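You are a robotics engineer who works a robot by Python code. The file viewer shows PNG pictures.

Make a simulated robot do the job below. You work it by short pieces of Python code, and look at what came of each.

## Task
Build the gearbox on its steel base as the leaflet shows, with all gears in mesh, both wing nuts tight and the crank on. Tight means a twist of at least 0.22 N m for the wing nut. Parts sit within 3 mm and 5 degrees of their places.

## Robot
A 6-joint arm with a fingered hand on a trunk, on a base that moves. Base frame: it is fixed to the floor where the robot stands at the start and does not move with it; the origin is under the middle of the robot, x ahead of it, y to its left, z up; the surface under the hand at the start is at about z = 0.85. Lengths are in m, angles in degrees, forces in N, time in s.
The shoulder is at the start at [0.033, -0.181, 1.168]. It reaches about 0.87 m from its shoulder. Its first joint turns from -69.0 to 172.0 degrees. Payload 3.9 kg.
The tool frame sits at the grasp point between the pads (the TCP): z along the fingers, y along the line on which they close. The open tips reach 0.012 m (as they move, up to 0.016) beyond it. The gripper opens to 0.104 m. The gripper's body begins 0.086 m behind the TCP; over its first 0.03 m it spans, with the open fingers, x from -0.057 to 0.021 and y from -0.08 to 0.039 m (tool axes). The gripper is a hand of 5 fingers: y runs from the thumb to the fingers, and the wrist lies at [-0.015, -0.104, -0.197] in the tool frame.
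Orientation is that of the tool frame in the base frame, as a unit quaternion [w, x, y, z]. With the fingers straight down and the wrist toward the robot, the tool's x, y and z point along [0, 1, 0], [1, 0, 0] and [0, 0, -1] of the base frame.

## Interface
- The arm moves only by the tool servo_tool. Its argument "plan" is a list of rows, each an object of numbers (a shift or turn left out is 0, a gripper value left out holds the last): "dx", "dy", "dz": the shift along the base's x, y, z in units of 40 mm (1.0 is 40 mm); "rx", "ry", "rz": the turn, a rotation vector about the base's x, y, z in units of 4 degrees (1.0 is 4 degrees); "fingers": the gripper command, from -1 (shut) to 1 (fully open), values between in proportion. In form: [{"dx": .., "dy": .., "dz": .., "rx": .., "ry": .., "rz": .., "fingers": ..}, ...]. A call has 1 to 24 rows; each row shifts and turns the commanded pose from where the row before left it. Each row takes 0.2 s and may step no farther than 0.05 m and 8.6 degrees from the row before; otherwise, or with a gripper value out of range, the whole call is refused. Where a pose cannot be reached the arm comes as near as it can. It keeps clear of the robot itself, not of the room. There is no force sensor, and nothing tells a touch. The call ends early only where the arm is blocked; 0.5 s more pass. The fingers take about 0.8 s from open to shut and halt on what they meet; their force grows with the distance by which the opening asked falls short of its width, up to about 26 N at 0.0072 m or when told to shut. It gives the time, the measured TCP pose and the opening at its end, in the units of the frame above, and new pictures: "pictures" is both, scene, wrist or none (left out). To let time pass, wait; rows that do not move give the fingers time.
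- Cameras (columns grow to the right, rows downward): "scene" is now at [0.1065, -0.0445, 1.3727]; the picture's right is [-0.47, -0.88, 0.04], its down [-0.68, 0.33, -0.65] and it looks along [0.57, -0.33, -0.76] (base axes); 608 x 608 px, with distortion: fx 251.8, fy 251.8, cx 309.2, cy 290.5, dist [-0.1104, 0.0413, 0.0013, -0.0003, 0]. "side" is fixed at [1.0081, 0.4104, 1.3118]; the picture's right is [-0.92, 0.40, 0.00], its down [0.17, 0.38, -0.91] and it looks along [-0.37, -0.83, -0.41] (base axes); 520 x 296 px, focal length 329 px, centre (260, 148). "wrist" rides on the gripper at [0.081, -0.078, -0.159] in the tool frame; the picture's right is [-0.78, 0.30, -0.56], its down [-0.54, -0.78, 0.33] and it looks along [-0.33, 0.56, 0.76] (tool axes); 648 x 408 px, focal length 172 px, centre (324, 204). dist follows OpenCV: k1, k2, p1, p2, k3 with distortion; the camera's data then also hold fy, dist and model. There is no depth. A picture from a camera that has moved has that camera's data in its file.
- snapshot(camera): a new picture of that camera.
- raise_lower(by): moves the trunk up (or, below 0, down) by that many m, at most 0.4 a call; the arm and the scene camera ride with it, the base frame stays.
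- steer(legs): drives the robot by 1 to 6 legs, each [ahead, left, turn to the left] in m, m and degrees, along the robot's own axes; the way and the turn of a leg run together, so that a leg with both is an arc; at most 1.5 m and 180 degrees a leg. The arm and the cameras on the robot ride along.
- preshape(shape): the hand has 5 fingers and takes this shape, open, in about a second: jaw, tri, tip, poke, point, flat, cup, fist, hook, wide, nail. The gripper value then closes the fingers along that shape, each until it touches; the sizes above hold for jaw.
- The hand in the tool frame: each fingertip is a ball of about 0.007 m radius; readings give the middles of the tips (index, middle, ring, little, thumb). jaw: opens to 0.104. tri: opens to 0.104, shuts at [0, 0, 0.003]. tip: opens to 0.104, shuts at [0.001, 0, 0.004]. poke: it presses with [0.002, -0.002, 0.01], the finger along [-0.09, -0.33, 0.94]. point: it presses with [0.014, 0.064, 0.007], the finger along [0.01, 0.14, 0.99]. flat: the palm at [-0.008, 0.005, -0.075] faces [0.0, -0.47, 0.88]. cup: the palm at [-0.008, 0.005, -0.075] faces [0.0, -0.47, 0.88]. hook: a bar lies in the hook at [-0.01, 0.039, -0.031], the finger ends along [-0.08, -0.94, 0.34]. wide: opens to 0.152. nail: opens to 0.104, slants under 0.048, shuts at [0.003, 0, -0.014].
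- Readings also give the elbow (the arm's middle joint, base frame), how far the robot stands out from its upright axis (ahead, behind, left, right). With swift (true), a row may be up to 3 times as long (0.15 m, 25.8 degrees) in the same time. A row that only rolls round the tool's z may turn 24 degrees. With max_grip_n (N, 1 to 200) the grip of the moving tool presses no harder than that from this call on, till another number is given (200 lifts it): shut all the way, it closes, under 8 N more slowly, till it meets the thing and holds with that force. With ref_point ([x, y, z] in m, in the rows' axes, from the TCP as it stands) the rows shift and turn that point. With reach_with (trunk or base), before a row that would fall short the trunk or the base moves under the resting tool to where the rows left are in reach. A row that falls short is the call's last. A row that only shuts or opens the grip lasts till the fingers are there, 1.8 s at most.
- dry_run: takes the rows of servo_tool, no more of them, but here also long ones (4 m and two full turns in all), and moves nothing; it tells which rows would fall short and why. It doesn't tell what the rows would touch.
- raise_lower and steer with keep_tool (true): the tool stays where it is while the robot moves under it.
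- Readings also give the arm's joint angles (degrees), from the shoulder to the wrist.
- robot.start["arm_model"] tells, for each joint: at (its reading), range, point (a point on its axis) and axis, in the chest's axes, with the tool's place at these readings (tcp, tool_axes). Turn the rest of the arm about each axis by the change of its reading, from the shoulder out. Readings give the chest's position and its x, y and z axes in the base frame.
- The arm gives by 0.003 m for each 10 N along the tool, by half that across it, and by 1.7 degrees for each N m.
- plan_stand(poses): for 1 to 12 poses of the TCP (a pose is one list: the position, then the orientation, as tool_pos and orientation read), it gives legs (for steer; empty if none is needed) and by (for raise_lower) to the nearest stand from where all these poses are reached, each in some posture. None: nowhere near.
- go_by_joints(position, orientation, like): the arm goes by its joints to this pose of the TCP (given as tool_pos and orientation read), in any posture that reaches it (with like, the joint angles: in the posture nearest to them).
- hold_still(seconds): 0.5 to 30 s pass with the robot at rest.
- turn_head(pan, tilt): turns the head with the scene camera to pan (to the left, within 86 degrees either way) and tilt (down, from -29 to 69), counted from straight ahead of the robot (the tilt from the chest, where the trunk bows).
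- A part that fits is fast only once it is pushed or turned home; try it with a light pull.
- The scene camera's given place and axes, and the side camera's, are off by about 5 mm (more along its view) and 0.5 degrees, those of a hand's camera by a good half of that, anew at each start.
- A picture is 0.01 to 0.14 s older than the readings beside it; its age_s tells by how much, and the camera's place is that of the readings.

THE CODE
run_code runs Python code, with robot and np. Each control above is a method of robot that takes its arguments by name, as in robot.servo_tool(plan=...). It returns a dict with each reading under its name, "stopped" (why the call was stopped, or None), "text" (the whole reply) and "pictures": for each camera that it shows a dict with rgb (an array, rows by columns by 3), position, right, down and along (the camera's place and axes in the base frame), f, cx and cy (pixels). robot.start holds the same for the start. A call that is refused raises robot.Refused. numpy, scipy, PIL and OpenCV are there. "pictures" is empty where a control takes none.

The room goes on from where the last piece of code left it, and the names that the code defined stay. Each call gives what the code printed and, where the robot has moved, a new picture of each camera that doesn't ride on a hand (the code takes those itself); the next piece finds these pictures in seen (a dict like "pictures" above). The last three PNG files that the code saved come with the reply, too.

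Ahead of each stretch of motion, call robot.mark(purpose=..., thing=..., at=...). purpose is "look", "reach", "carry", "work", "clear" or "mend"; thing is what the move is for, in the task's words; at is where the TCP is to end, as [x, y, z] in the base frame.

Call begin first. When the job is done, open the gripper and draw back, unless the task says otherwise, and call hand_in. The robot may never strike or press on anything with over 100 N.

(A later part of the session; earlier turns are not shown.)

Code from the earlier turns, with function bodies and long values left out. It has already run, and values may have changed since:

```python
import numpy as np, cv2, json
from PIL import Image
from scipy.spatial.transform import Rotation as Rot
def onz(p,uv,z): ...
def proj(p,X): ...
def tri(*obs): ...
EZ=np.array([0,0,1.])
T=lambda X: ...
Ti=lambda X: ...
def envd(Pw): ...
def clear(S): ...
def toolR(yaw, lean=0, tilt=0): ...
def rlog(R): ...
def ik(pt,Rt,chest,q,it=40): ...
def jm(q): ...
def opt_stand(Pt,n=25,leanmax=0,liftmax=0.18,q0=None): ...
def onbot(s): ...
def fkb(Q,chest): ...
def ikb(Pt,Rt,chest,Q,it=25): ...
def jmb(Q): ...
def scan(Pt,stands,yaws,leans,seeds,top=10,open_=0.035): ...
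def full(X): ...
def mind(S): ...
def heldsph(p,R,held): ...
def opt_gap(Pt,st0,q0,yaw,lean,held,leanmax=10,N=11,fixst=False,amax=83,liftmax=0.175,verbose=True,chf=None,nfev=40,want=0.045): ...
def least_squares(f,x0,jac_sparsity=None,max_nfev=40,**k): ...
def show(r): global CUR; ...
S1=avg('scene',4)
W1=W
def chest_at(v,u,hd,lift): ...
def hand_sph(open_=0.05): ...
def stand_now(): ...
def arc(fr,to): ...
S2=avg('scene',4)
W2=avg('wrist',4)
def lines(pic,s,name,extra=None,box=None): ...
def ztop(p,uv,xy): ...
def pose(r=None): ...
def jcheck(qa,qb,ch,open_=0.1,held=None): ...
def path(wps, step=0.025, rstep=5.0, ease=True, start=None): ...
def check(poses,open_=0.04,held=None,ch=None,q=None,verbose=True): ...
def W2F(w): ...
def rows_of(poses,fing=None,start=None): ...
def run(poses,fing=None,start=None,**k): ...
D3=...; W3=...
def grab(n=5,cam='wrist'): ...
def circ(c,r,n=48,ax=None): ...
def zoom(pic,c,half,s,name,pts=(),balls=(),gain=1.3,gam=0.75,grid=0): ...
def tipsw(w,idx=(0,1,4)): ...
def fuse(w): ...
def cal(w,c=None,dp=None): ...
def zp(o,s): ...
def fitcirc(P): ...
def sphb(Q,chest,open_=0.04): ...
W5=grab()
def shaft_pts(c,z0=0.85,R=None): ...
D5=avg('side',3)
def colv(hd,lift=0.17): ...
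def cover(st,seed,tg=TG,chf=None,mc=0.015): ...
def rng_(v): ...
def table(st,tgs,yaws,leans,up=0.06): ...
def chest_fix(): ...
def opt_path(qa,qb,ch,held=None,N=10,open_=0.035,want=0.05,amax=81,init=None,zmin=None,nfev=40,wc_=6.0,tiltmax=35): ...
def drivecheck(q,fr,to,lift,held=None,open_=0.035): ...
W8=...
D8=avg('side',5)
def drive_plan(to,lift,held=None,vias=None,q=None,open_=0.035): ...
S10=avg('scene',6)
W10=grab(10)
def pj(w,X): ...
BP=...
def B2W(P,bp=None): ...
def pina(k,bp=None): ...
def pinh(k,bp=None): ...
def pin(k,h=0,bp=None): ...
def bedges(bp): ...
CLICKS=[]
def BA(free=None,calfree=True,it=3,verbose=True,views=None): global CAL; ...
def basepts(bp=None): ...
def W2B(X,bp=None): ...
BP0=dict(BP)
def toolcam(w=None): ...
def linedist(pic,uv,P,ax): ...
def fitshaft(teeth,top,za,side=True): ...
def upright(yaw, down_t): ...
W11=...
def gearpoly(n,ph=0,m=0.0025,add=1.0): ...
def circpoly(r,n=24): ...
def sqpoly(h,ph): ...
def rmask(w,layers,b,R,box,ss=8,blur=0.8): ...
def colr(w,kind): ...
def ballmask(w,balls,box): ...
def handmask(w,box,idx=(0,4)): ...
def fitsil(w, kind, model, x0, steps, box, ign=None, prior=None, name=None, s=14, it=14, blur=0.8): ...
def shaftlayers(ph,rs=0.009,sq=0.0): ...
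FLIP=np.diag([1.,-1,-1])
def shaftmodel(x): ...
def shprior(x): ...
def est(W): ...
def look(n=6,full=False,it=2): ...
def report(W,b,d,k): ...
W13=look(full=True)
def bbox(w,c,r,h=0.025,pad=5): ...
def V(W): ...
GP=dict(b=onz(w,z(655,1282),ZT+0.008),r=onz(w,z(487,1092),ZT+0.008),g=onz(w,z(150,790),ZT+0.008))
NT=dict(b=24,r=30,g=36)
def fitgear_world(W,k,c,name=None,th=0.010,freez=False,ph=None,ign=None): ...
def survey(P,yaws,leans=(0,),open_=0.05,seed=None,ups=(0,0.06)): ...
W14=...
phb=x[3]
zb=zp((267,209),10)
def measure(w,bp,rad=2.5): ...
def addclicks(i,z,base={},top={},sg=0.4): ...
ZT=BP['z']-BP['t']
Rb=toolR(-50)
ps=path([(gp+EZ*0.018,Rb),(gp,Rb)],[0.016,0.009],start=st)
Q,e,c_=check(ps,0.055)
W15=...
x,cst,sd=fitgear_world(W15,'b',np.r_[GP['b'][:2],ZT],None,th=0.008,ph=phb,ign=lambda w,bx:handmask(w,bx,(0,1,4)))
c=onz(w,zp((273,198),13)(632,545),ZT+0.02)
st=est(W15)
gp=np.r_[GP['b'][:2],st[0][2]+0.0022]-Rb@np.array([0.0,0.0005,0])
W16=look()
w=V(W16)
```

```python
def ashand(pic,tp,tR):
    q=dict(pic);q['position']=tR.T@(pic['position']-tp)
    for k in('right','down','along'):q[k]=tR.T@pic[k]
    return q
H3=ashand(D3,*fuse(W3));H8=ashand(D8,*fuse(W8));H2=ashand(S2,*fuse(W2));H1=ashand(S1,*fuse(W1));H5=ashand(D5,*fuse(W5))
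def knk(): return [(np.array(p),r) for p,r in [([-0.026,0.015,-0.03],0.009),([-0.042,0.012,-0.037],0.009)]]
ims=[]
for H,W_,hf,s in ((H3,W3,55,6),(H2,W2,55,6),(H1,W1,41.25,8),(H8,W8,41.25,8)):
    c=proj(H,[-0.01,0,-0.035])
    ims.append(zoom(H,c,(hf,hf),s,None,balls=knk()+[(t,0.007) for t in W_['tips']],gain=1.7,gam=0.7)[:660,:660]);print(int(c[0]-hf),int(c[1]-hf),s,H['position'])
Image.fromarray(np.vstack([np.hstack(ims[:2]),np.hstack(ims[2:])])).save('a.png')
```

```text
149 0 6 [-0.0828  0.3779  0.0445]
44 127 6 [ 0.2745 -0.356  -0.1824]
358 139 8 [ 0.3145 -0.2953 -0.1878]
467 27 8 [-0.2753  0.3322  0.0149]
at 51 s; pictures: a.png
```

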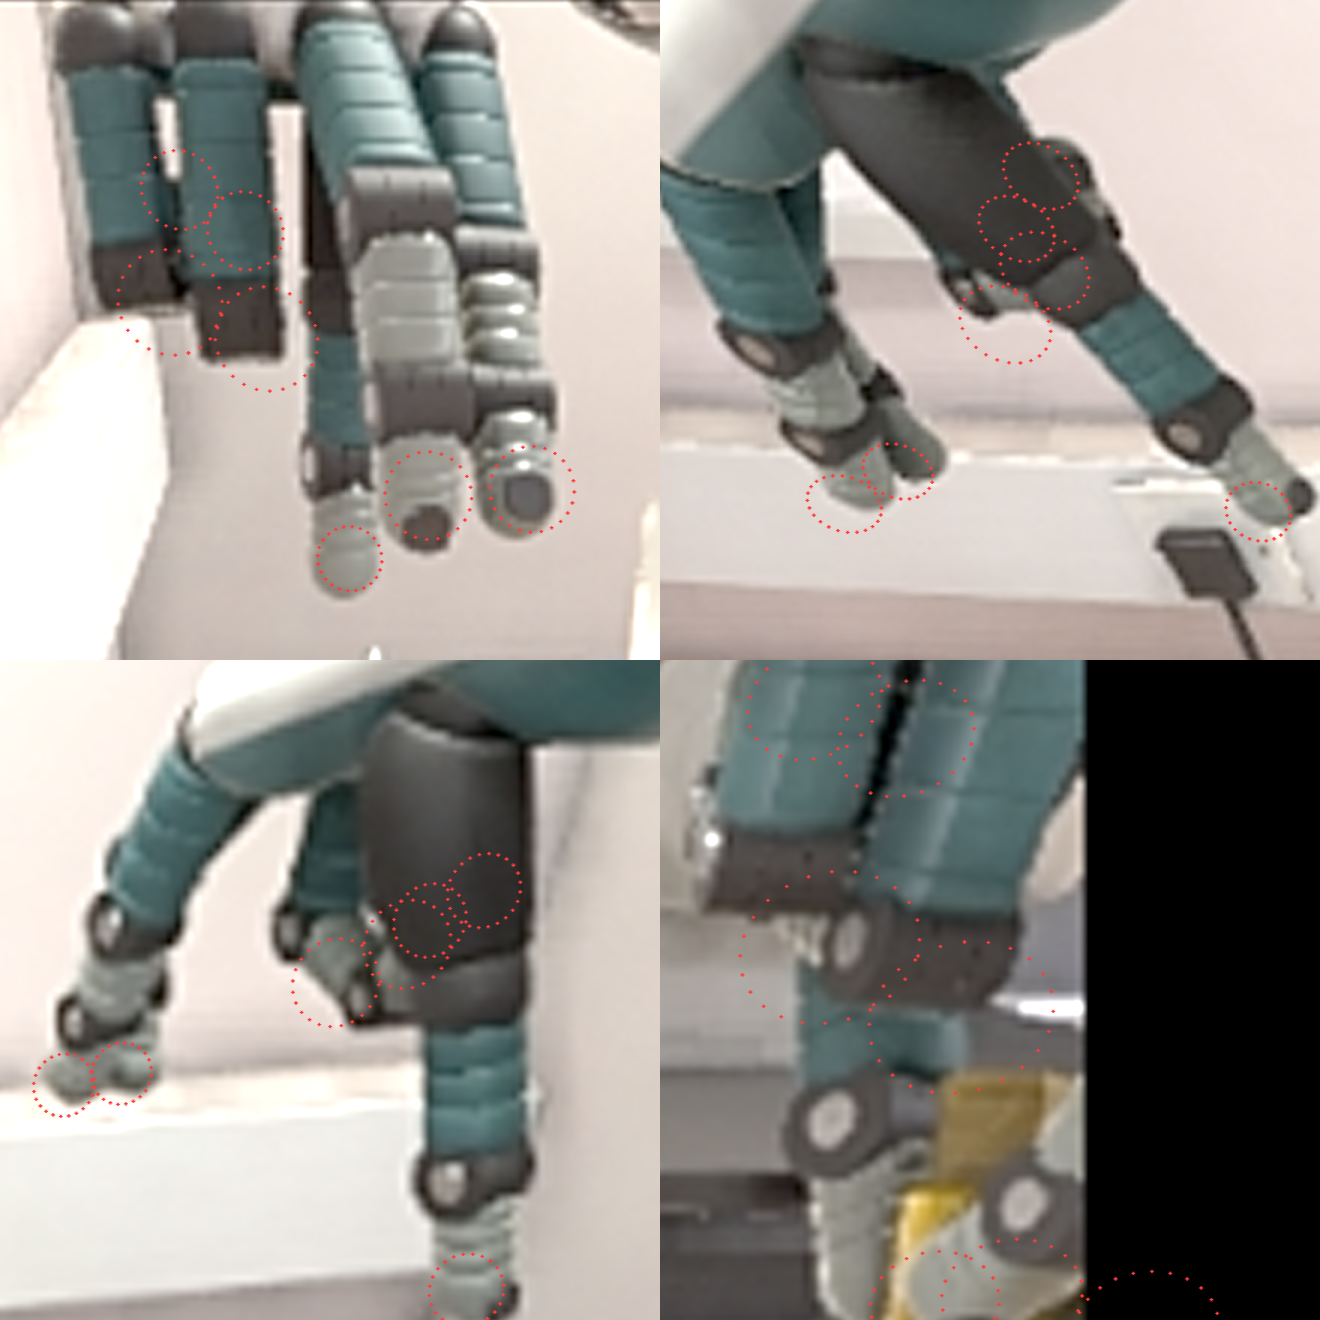

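```python
st=est(W16);hb=[[0,0,0.016,0.033]]
x,cst,sd=fitgear_world(W16,'b',np.r_[GP['b'][:2],ZT],None,th=0.008,ph=phb,ign=lambda w,bx:handmask(w,bx,(0,1,4)))
bB=st[1].T@(x[:3]-st[0]);print(bB,x)
Rp=toolR(15)
tg=B2W([pina(3)+0.006,-0.002,0.074])-Rp@bB
wps=[(st[0]+EZ*0.04,st[1]),(Ti([0.73,-0.60,0.955]),toolR(-42)),(Ti([0.83,-0.45,0.972]),toolR(0)),(tg,Rp)]
ps=path(wps,[0.018,0.035,0.038,0.028],rstep=6.5,start=st);Q,e,c_=check(ps,0.035)
if e<1e-3 and c_>0.025:
    robot.mark(purpose='carry',thing='blue gear',at=[float(v) for v in pin(3,0.023)])
    run(ps,start=st)
    W17=look(8,full=True);w=V(W17)
    zoom(w,(295,238),(62,52),10,'a.png',pts=basepts(),gain=1.6)
```

```text
[ 0.     -0.0027  0.0217] [ 0.4933 -0.8196  0.8523  0.0343  0.0073]
rows 17 ikerr 0.0000 jm 18 maxdq 7 alpha 7..36 elb min 66 |j6| min 73 {'duct': 0.075, 'wallR': 0.037} end [ 45.   7.   0.  66.   5. -73.  -0.]
t 55.3 stop None T [ 0.8735 -0.3888  0.9589] yaw 14.8 z [ 0.001   0.0017 -1.    ] w 0.0262 q [44.7, 6.6, 0.0, 66.4, 5.1, -73.5, -0.3]
  stand [ 0.156  -0.3127] 17.4 chest [0.043, -0.3446, 1.2956] trunk [-0.397, 0.06] tips [[0.0087, 0.0186, 0.0041], [-0.0091, 0.0168, 0.0027], [-0.0251, -0.004, -0.0666], [-0.0369, -0.0045, -0.0714], [0.0001, -0.0218, 0.0025]]
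  err mm [-0.4  0.7 -0.3] deg [ 0.1  -0.06 -0.19]
cost 51.3 {'x': '729.9+-0.6', 'y': '-638.7+-0.6', 'yaw': '-1865.0+-1.6', 'z': '863.0+-1.0', 'L': '318.2+-0.5', 'W': '118.2+-0.3', 't': '10.6+-0.6', 'la0': '-139.7+-0.2', 'la1': '-39.1+-0.2', 'lb0': '-55.6+-0.1', 'lb1': '-38.9+-0.1', 's1': '-134.2+-0.3', 'p2': '-84.3+-0.2', 's6': '134.6+-0.4', 'h2': '39.3+-1.2', 'h3': '54.7+-0.5', 'hs': '67.7+-0.4'}
CAL [ 0.8 -0.6 -1.8 -3.2 -4.2  2.4] [0.5 0.6 0.8 1.3 1.1 1.3] n [267, 287, 43, 245, 212, 180, 50, 54, 58, 233]
dp [[0.1, 0.2, 0.2, 0.0, -0.4, 0.1], [0.1, -0.3, 0.4, 0.2, -0.7, -0.7], [0.2, 0.4, 0.5, -0.3, 0.2, 0.2]]
click rms 0.27 [[-0.2, -0.0], [-0.2, 0.3], [0.1, -0.0], [-0.0, -0.0], [-0.1, 0.1], [-0.2, 0.1], [-0.0, 0.1], [-0.3, 0.7], [0.3, 0.8], [-0.1, -0.3]]
a.png origin 233 186 scale 10
at 55 s; pictures: scene, side, a.png
```

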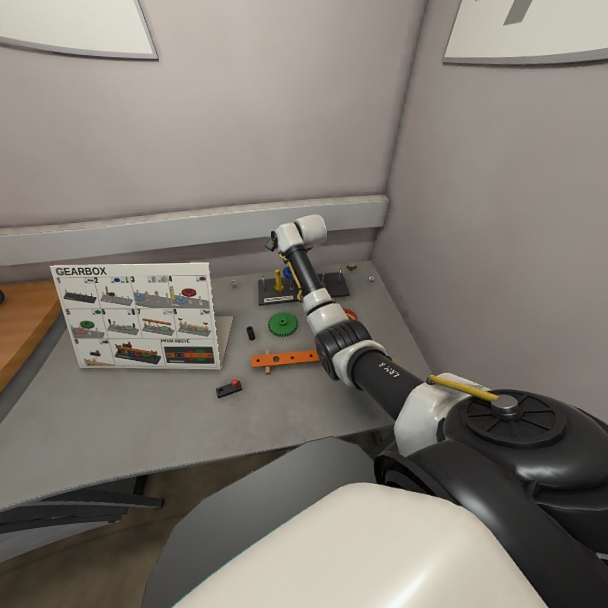

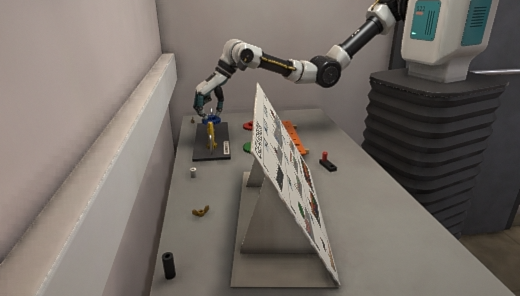

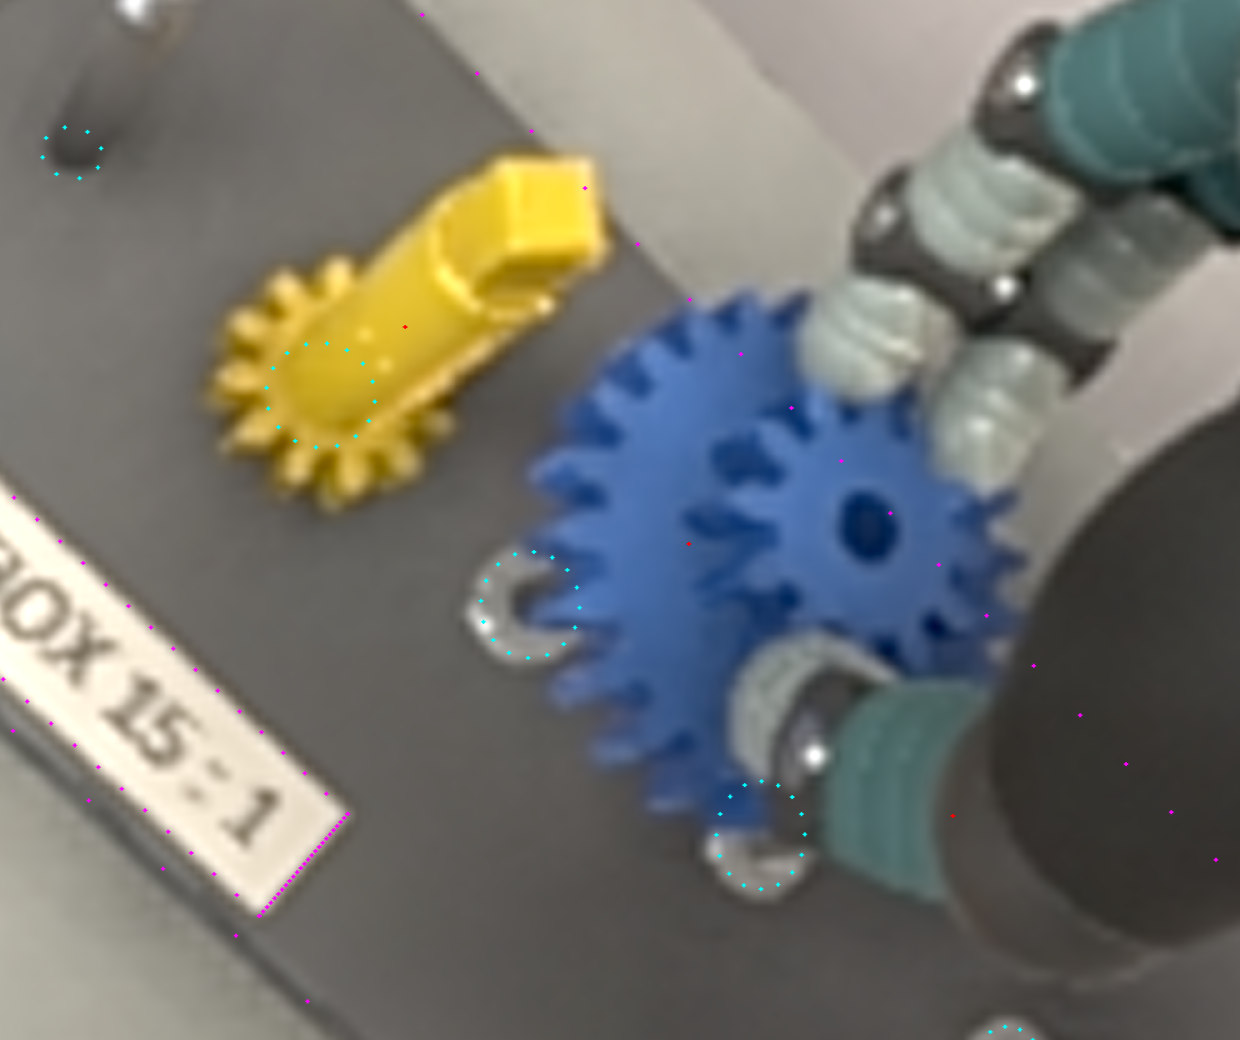

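```python
def holepx(w,uv,r=6):
    g=w['f32'].mean(2);x0,y0=int(uv[0]+.5)-r,int(uv[1]+.5)-r;p=g[y0:y0+2*r+1,x0:x0+2*r+1]
    yy,xx=np.mgrid[y0:y0+2*r+1,x0:x0+2*r+1];m=(xx-uv[0])**2+(yy-uv[1])**2<=(r-0.5)**2
    lo=p[m].min();hi=np.percentile(p[m],75);ww=np.clip((hi-p)/(hi-lo)-0.3,0,0.4)*m
    return np.array([(ww*xx).sum(),(ww*yy).sum()])/ww.sum()
def fitgear_hand(W,k,b0,hole,name='a.png',ph=None,t0=(0,0),zs=0.001,hub=True):
    tc=toolcam(W);u=pj(tc,np.vstack([circ(b0,NT[k]*0.00125+0.004),circ(np.array(b0)-[0,0,0.01],NT[k]*0.00125+0.004)]))
    bx=(int(u[:,0].min())-5,int(u[:,1].min())-5,int(u[:,0].max())+5,int(u[:,1].max())+5)
    ig=handmask(tc,bx,(0,1,4))
    RR=lambda x:Rot.from_rotvec([x[3],x[4],0]).as_matrix()@FLIP
    def model(x): return [(gearpoly(NT[k],x[5],add=x[6]),0,0.008),(circpoly(0.016 if k!='g' else 0.012),0.008,0.02)],x[:3],RR(x)
    def pr(x):
        r=[(x[2]-b0[2])/zs,x[3]/0.05,x[4]/0.05,(x[6]-1)/0.1]
        if hole is not None:r+=list((pj(tc,x[:3]+RR(x)[:,2]*0.02)[0]-hole)/0.1)
        return np.array(r)
    st=[2e-4]*3+[0.008,0.008,0.005,0.05]
    cs=[fitsil(tc,k,model,[*b0,*t0,p,1],st,bx,ig,pr,it=5) for p in (np.arange(3)*2*np.pi/NT[k]/3 if ph is None else [ph])]
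    x=min(cs,key=lambda a:a[1])[0]
    x,c,sd=fitsil(tc,k,model,x,st,bx,ig,pr,name=name,s=11);print('hand fit',x,'tilt',np.degrees(x[3:5]).round(1),round(c),sd)
    return x,RR(x)
hp=holepx(w,zp((233,186),10)(868,527),5);print(hp,zp((233,186),10)(868,527))
xb,Rgb=fitgear_hand(W17,'b',bB,hp)
def fitshaft_world(W,ph0,name='b.png',ign=None):
    w=V(W);bx=bbox(w,pin(2,0),0.02,0.09)
    def model(x): return [(gearpoly(12,x[3]),0,0.010),(circpoly(0.0088),0.010,x[5]-0.016),(sqpoly(0.0058,x[4]),x[5]-0.016,x[5]-0.003),(sqpoly(0.0045,x[4]),x[5]-0.003,x[5])],np.array(x[:3]),np.eye(3)
    pr=lambda x:np.r_[(x[:3]-pin(2,0.001))/[0.0005,0.0005,0.002],(x[5]-0.087)/0.003]
    x,c,sd=fitsil(w,'y',model,[*pin(2,0.001),ph0[0],ph0[1],0.087],[2e-4]*3+[0.02,0.04,3e-4],bx,ign(w,bx) if ign else None,pr,name=name);print('shaft',(W2B(x[:3])-[pina(2),0,0])*1000,'teeth',np.degrees(x[3]-BP['yaw'])%30,'square',np.degrees(x[4]-BP['yaw'])%90,x[5],round(c));return x
Rw=est(W13)[1]@FLIP;a0=np.arctan2(Rw[1,0],Rw[0,0])
xy=fitshaft_world(W17,(a0+0.06,a0+0.6))
```

```text
[319.3507 238.3129] (319.35, 238.25)
hand fit [ 0.0018 -0.004   0.0202  0.0514  0.0213  0.1486  0.7796] tilt [2.9 1.2] 244 [0.0002 0.0002 0.0004 0.0071 0.0066 0.0035 0.0479]
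shaft [-0.0438  0.0067  3.4898] teeth 19.520949403996553 square 52.216364349861806 0.08774621923884249 303
at 55 s; pictures: a.png, b.png
```

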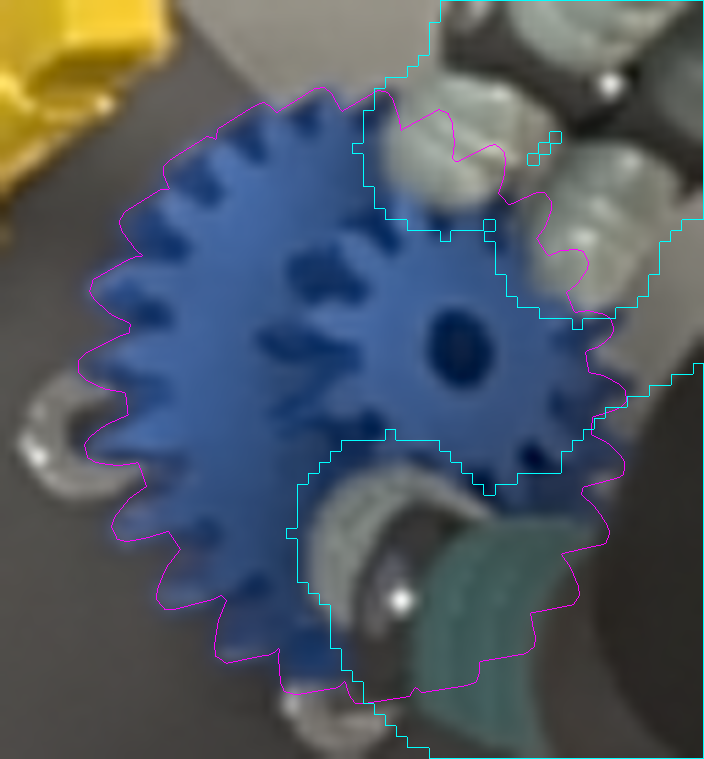

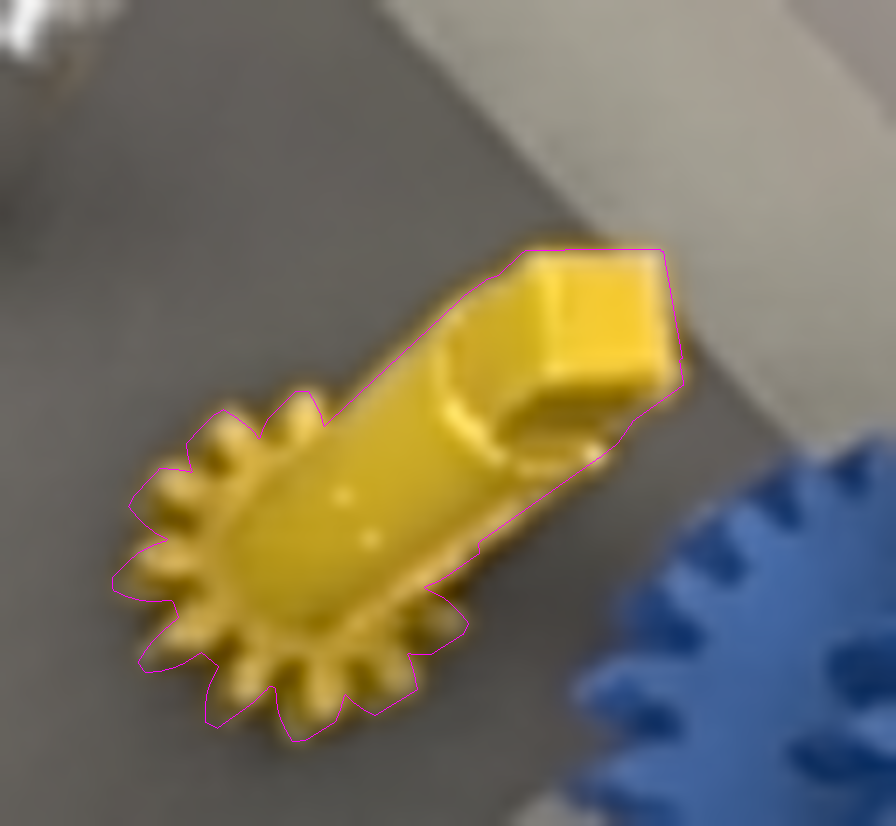

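```python
def bang(v): return np.degrees(np.arctan2(v[1],v[0])-BP['yaw'])
def meshyaw(yaw0,dn,tooth_t,n,phi_small):
    # phi_small: tooth angle of the 12-tooth pinion (deg from +a); returns hand yaw near yaw0
    P=360/n;want=180-phi_small*12/n+P/2;have=bang(upright(yaw0,dn)@tooth_t)
    return yaw0+((want-have+P/2)%P-P/2)
bB=np.array([0.0011,-0.0032,0.0212]);dB=Rot.from_rotvec(np.radians([1.8,0.7,0])).as_matrix()[:,2]
tB=Rgb@np.array([np.cos(xb[5]),np.sin(xb[5]),0])
yw=meshyaw(17,dB,tB,24,19.5);print(yw);Rp=upright(yw,dB);st=est(W17);report(W17,bB,dB,3)
ps=[(pin(3,0.069)+0.4*(st[0]+st[1]@bB-pin(3,0.069))*[1,1,0]-Rp@bB,upright((yw+15)/2,dB))]+[(pin(3,h)-Rp@bB,Rp) for h in (0.064,0.060,0.056,0.052,0.047,0.041,0.035)]
run(ps,start=st)
W18=look();w=V(W18);hp=holepx(w,hp,5)
xb,Rgb=fitgear_hand(W18,'b',bB,None,ph=xb[5],name='b.png');report(W18,xb[:3],-Rgb[:,2],3)
zoom(w,(295,238),(62,52),10,'a.png',pts=basepts(),gain=1.6)
```

```text
17.684434975861592
part bottom rel. pin 3 [ 4.4 -3.7 74.9] tilt [-0.2 -1.9] dp [ 0.2  0.4  0.5 -0.3  0.2  0.2]
t 57.3 stop None T [ 0.8754 -0.3836  0.9188] yaw 17.7 z [ 0.0351  0.006  -0.9994] w 0.0268 q [42.5, 6.5, 0.0, 62.3, 6.9, -65.3, -3.7]
  stand [ 0.156  -0.3126] 17.5 chest [0.0428, -0.3442, 1.2956] trunk [-0.397, 0.06] tips [[0.0087, 0.0186, 0.0041], [-0.0091, 0.0168, 0.0027], [-0.0251, -0.004, -0.0666], [-0.0369, -0.0045, -0.0714], [0.0001, -0.0218, 0.0025]]
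  err mm [-1.   0.6 -0.5] deg [ 0.46 -0.08  0.05]
hand fit [ 0.0024 -0.0036  0.0205 -0.0527 -0.0059  0.1509  0.6473] tilt [-3.  -0.3] 364 [0.0002 0.0002 0.0005 0.0104 0.0087 0.0035 0.045 ]
part bottom rel. pin 3 [-0.9 -0.9 36.3] tilt [-1.  5.] dp [ 0.3 -0.6  1.6 -0.5 -0.1 -0.2]
a.png origin 233 186 scale 10
at 57 s; pictures: scene, side, b.png, a.png
```

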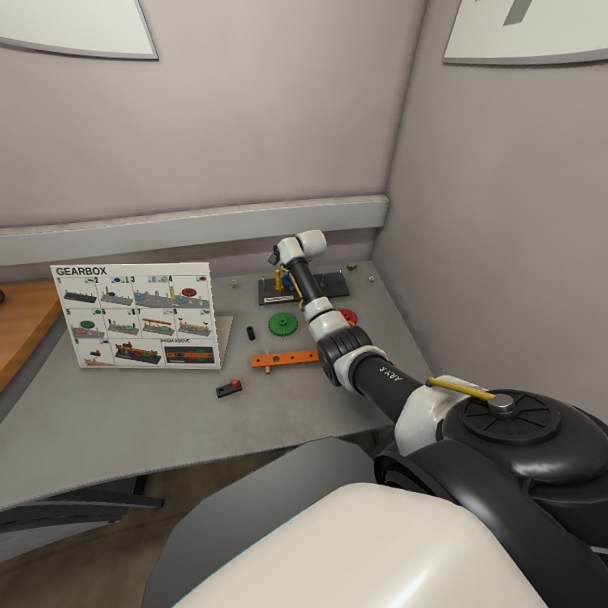

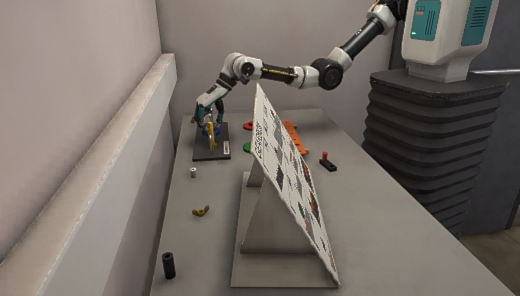

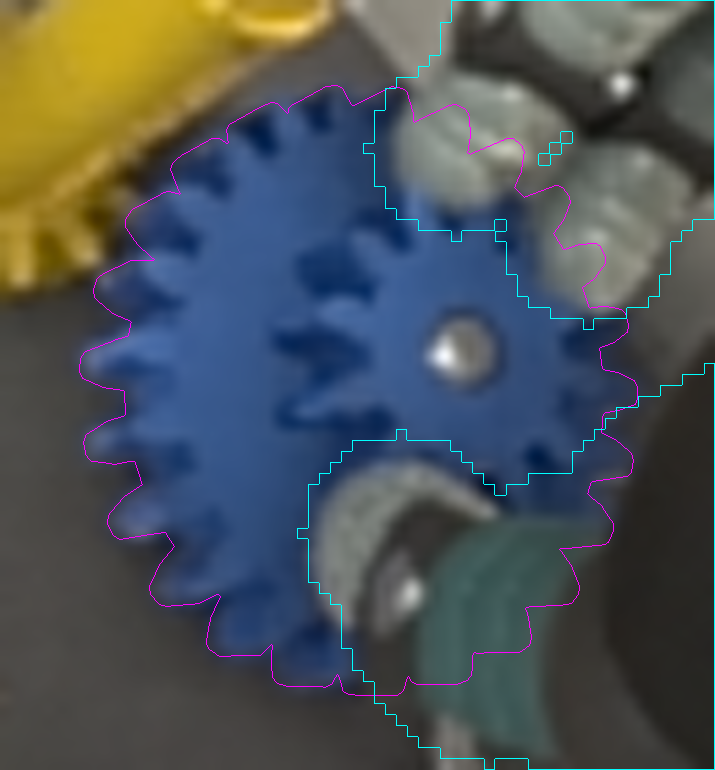

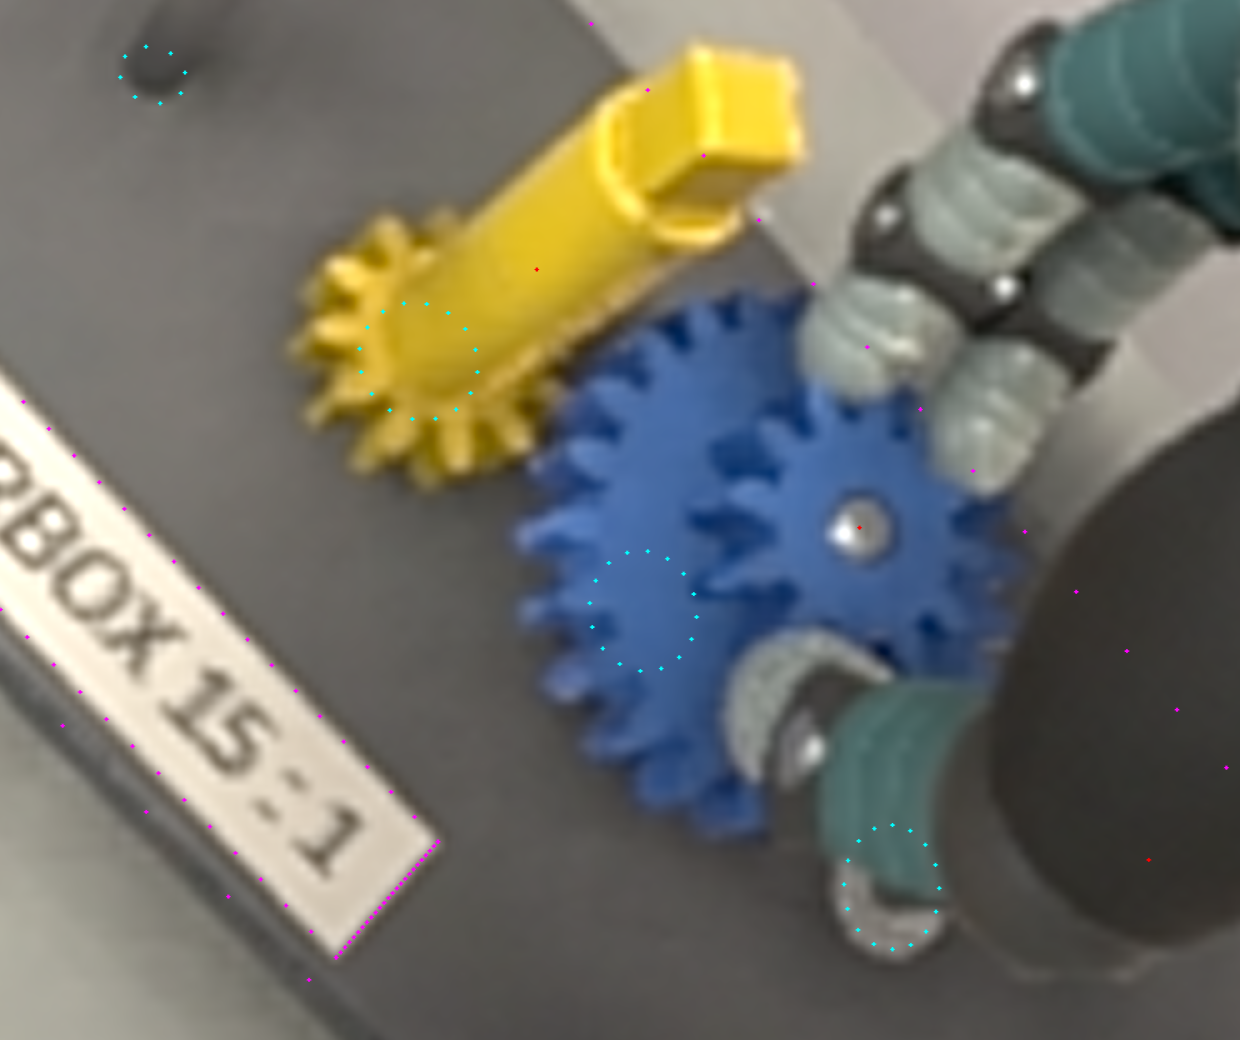

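```python
st=est(W18);o=report(W18,bB,dB,3)
hs_=[0.029,0.021,0.015,0.011,0.008,0.005,0.002]
ps=[(st[0]+EZ*(h-o[2]),st[1]) for h in hs_]
run(ps,start=st)
W19=look(full=True);w=V(W19)
xb,Rgb=fitgear_hand(W19,'b',bB,None,ph=xb[5],name='b.png');report(W19,xb[:3],-Rgb[:,2],3);report(W19,bB,dB,3)
zoom(w,(300,225),(62,62),10,'a.png',pts=[circ(pin(3,0.002),0.0325),circ(pin(3,0.022),0.0045,12),pin(3,BP['h3'])],gain=1.6)
```

```text
part bottom rel. pin 3 [ 0.2 -0.1 35.7] tilt [-0.4  0.1] dp [ 0.3 -0.6  1.6 -0.5 -0.1 -0.2]
t 58.9 stop None T [ 0.8778 -0.3849  0.8868] yaw 17.7 z [ 0.0351  0.006  -0.9994] w 0.0262 q [42.3, 6.2, 0.0, 56.6, 7.0, -59.5, -4.3]
  stand [ 0.156  -0.3126] 17.5 chest [0.041, -0.3428, 1.2949] trunk [-0.397, 0.06] tips [[0.0087, 0.0186, 0.0041], [-0.0091, 0.0162, 0.003], [-0.0251, -0.004, -0.0666], [-0.0369, -0.0045, -0.0714], [0.0012, -0.0233, 0.003]]
  err mm [ 1.6 -0.4  0.5] deg [ 0.05  0.04 -0.02]
cost 65.2 {'x': '730.2+-0.5', 'y': '-639.0+-0.5', 'yaw': '-1864.7+-1.6', 'z': '862.5+-1.0', 'L': '318.4+-0.5', 'W': '118.3+-0.3', 't': '10.7+-0.6', 'la0': '-140.0+-0.2', 'la1': '-39.3+-0.2', 'lb0': '-55.6+-0.1', 'lb1': '-39.0+-0.1', 's1': '-134.4+-0.3', 'p2': '-84.3+-0.2', 's6': '134.6+-0.4', 'h2': '39.3+-1.2', 'h3': '54.8+-0.5', 'hs': '67.7+-0.4'}
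CAL [ 0.9 -0.3 -1.7 -3.1 -4.3  2.7] [0.5 0.5 0.8 1.2 1.1 1.2] n [267, 287, 43, 245, 212, 180, 50, 54, 57, 233, 199, 184]
dp [[0.2, 0.4, 0.3, -0.3, 0.1, 0.1], [0.4, -0.6, 1.3, -0.6, -0.1, -0.2], [-0.4, 0.9, 0.0, 0.5, 0.0, 0.2]]
click rms 0.27 [[-0.2, -0.0], [-0.2, 0.3], [0.1, -0.0], [-0.0, -0.0], [-0.1, 0.1], [-0.2, 0.0], [-0.0, 0.1], [-0.3, 0.7], [0.3, 0.8], [-0.0, -0.3]]
hand fit [ 0.0017 -0.0033  0.0213 -0.0502  0.0336  0.1583  0.828 ] tilt [-2.9  1.9] 512 [0.0002 0.0002 0.0005 0.0111 0.01   0.0039 0.045 ]
part bottom rel. pin 3 [-0.6  0.1  3.8] tilt [-3.2  4.1] dp [-0.4  0.9  0.   0.5  0.   0.2]
part bottom rel. pin 3 [-0.1  0.4  3.9] tilt [-0.5  0.1] dp [-0.4  0.9  0.   0.5  0.   0.2]
a.png origin 238 163 scale 10
at 59 s; pictures: scene, side, b.png, a.png
```

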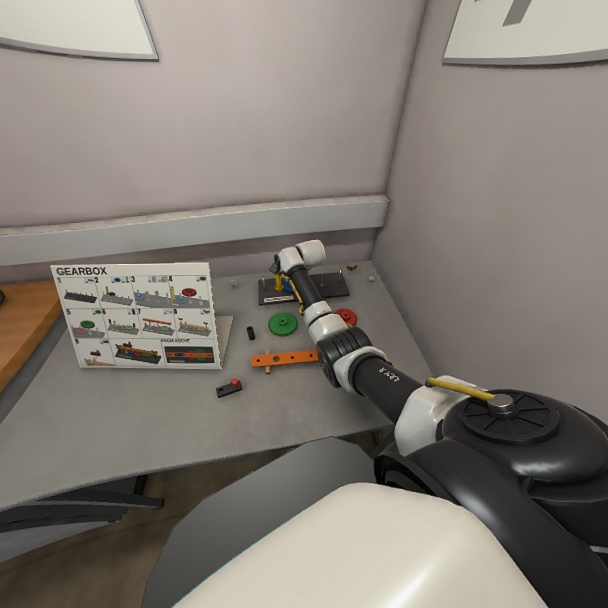

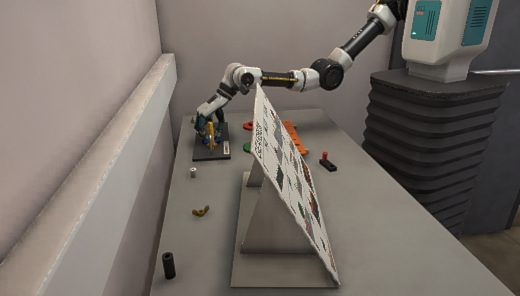

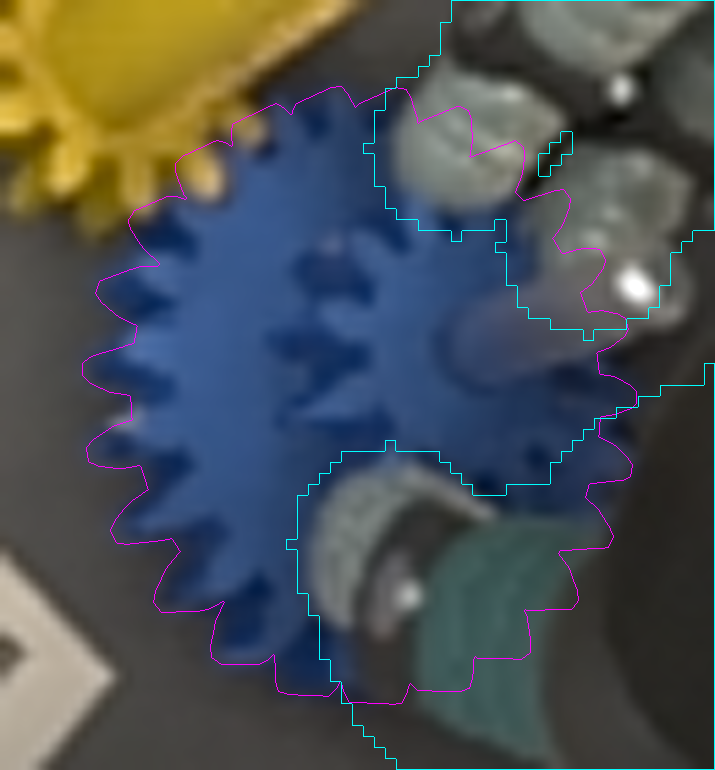

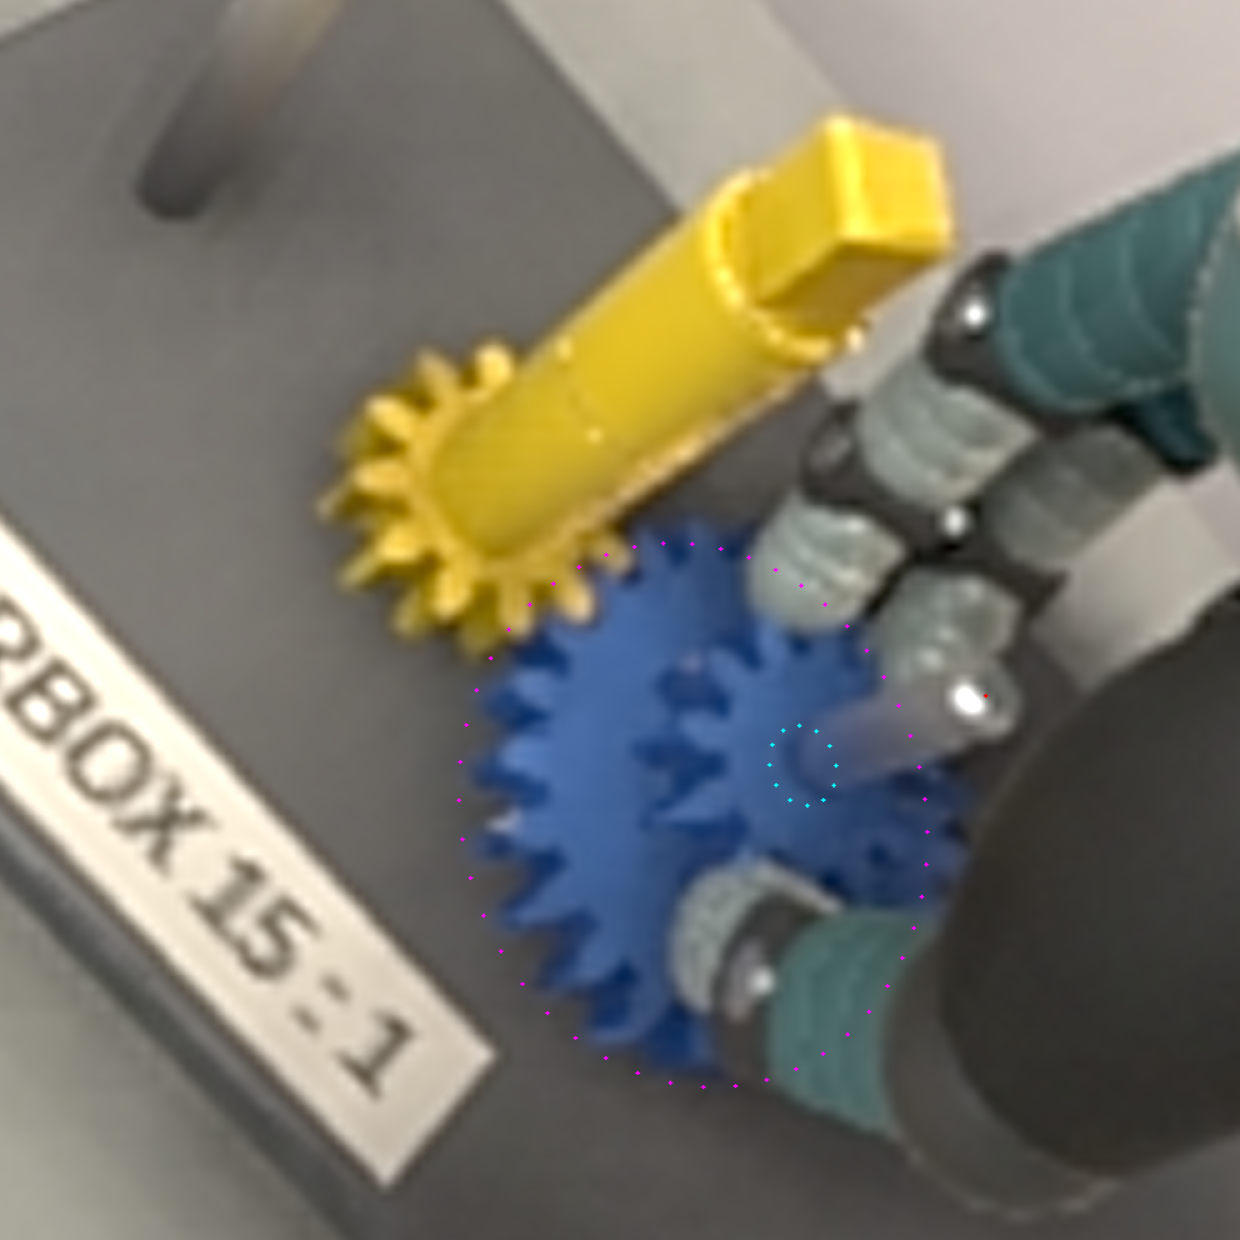

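```python
ZT=BP['z']-BP['t'];print(ZT)
z14=zp((130,60),4);z11=zp((130,100),4);z10=zp((100,60),4)
X,e=tri((V(W14),z14(505,270)),(V(W11),z11(1028,1040)),(V(W10),z10(835,961)));print('short top',T(X),X[2]-ZT,e);SPS=X
X,e=tri((V(W11),z11(400,231)),(V(W10),z10(337,361)),(V(W1),zp((250,130),5)(279,226)));print('tall top',T(X),X[2]-ZT,e);SPT=X
ims=[zoom(V(W_),proj(V(W_),P),(14,14),20,None,pts=[circ(P,0.008,24),circ([P[0],P[1],ZT],0.008,24)],gain=1.2,gam=0.9) for W_,P in ((W14,SPS),(W16,SPS),(W11,SPT),(W13,SPT))]
Image.fromarray(np.vstack([np.hstack(ims[:2]),np.hstack(ims[2:])])).save('a.png')
def wallpts(u,v=1.05): return Ti([v,u,0])+np.linspace(0.8,1.3,40)[:,None]*EZ
ims=[zoom(w_,proj(w_,Ti([1.05,-0.76,0.97])),(50,60),5,None,pts=[wallpts(-0.76),wallpts(-0.78)],gain=1.5,gam=1) for w_ in (V(W14),V(W11),S10)]
Image.fromarray(np.hstack(ims)).save('b.png')
```

```text
0.8518317460897777
short top [ 0.8741 -0.6862  0.8615] 0.009684723719714405 [array([0.3, 0.5]), array([ 0.3, -0.1]), array([-0.1, -0.2])]
tall top [ 0.9304 -0.1769  0.8709] 0.01902270088384872 [array([-0.3,  0.3]), array([0. , 0.2]), array([ 0.1, -0.2])]
at 59 s; pictures: a.png, b.png
```

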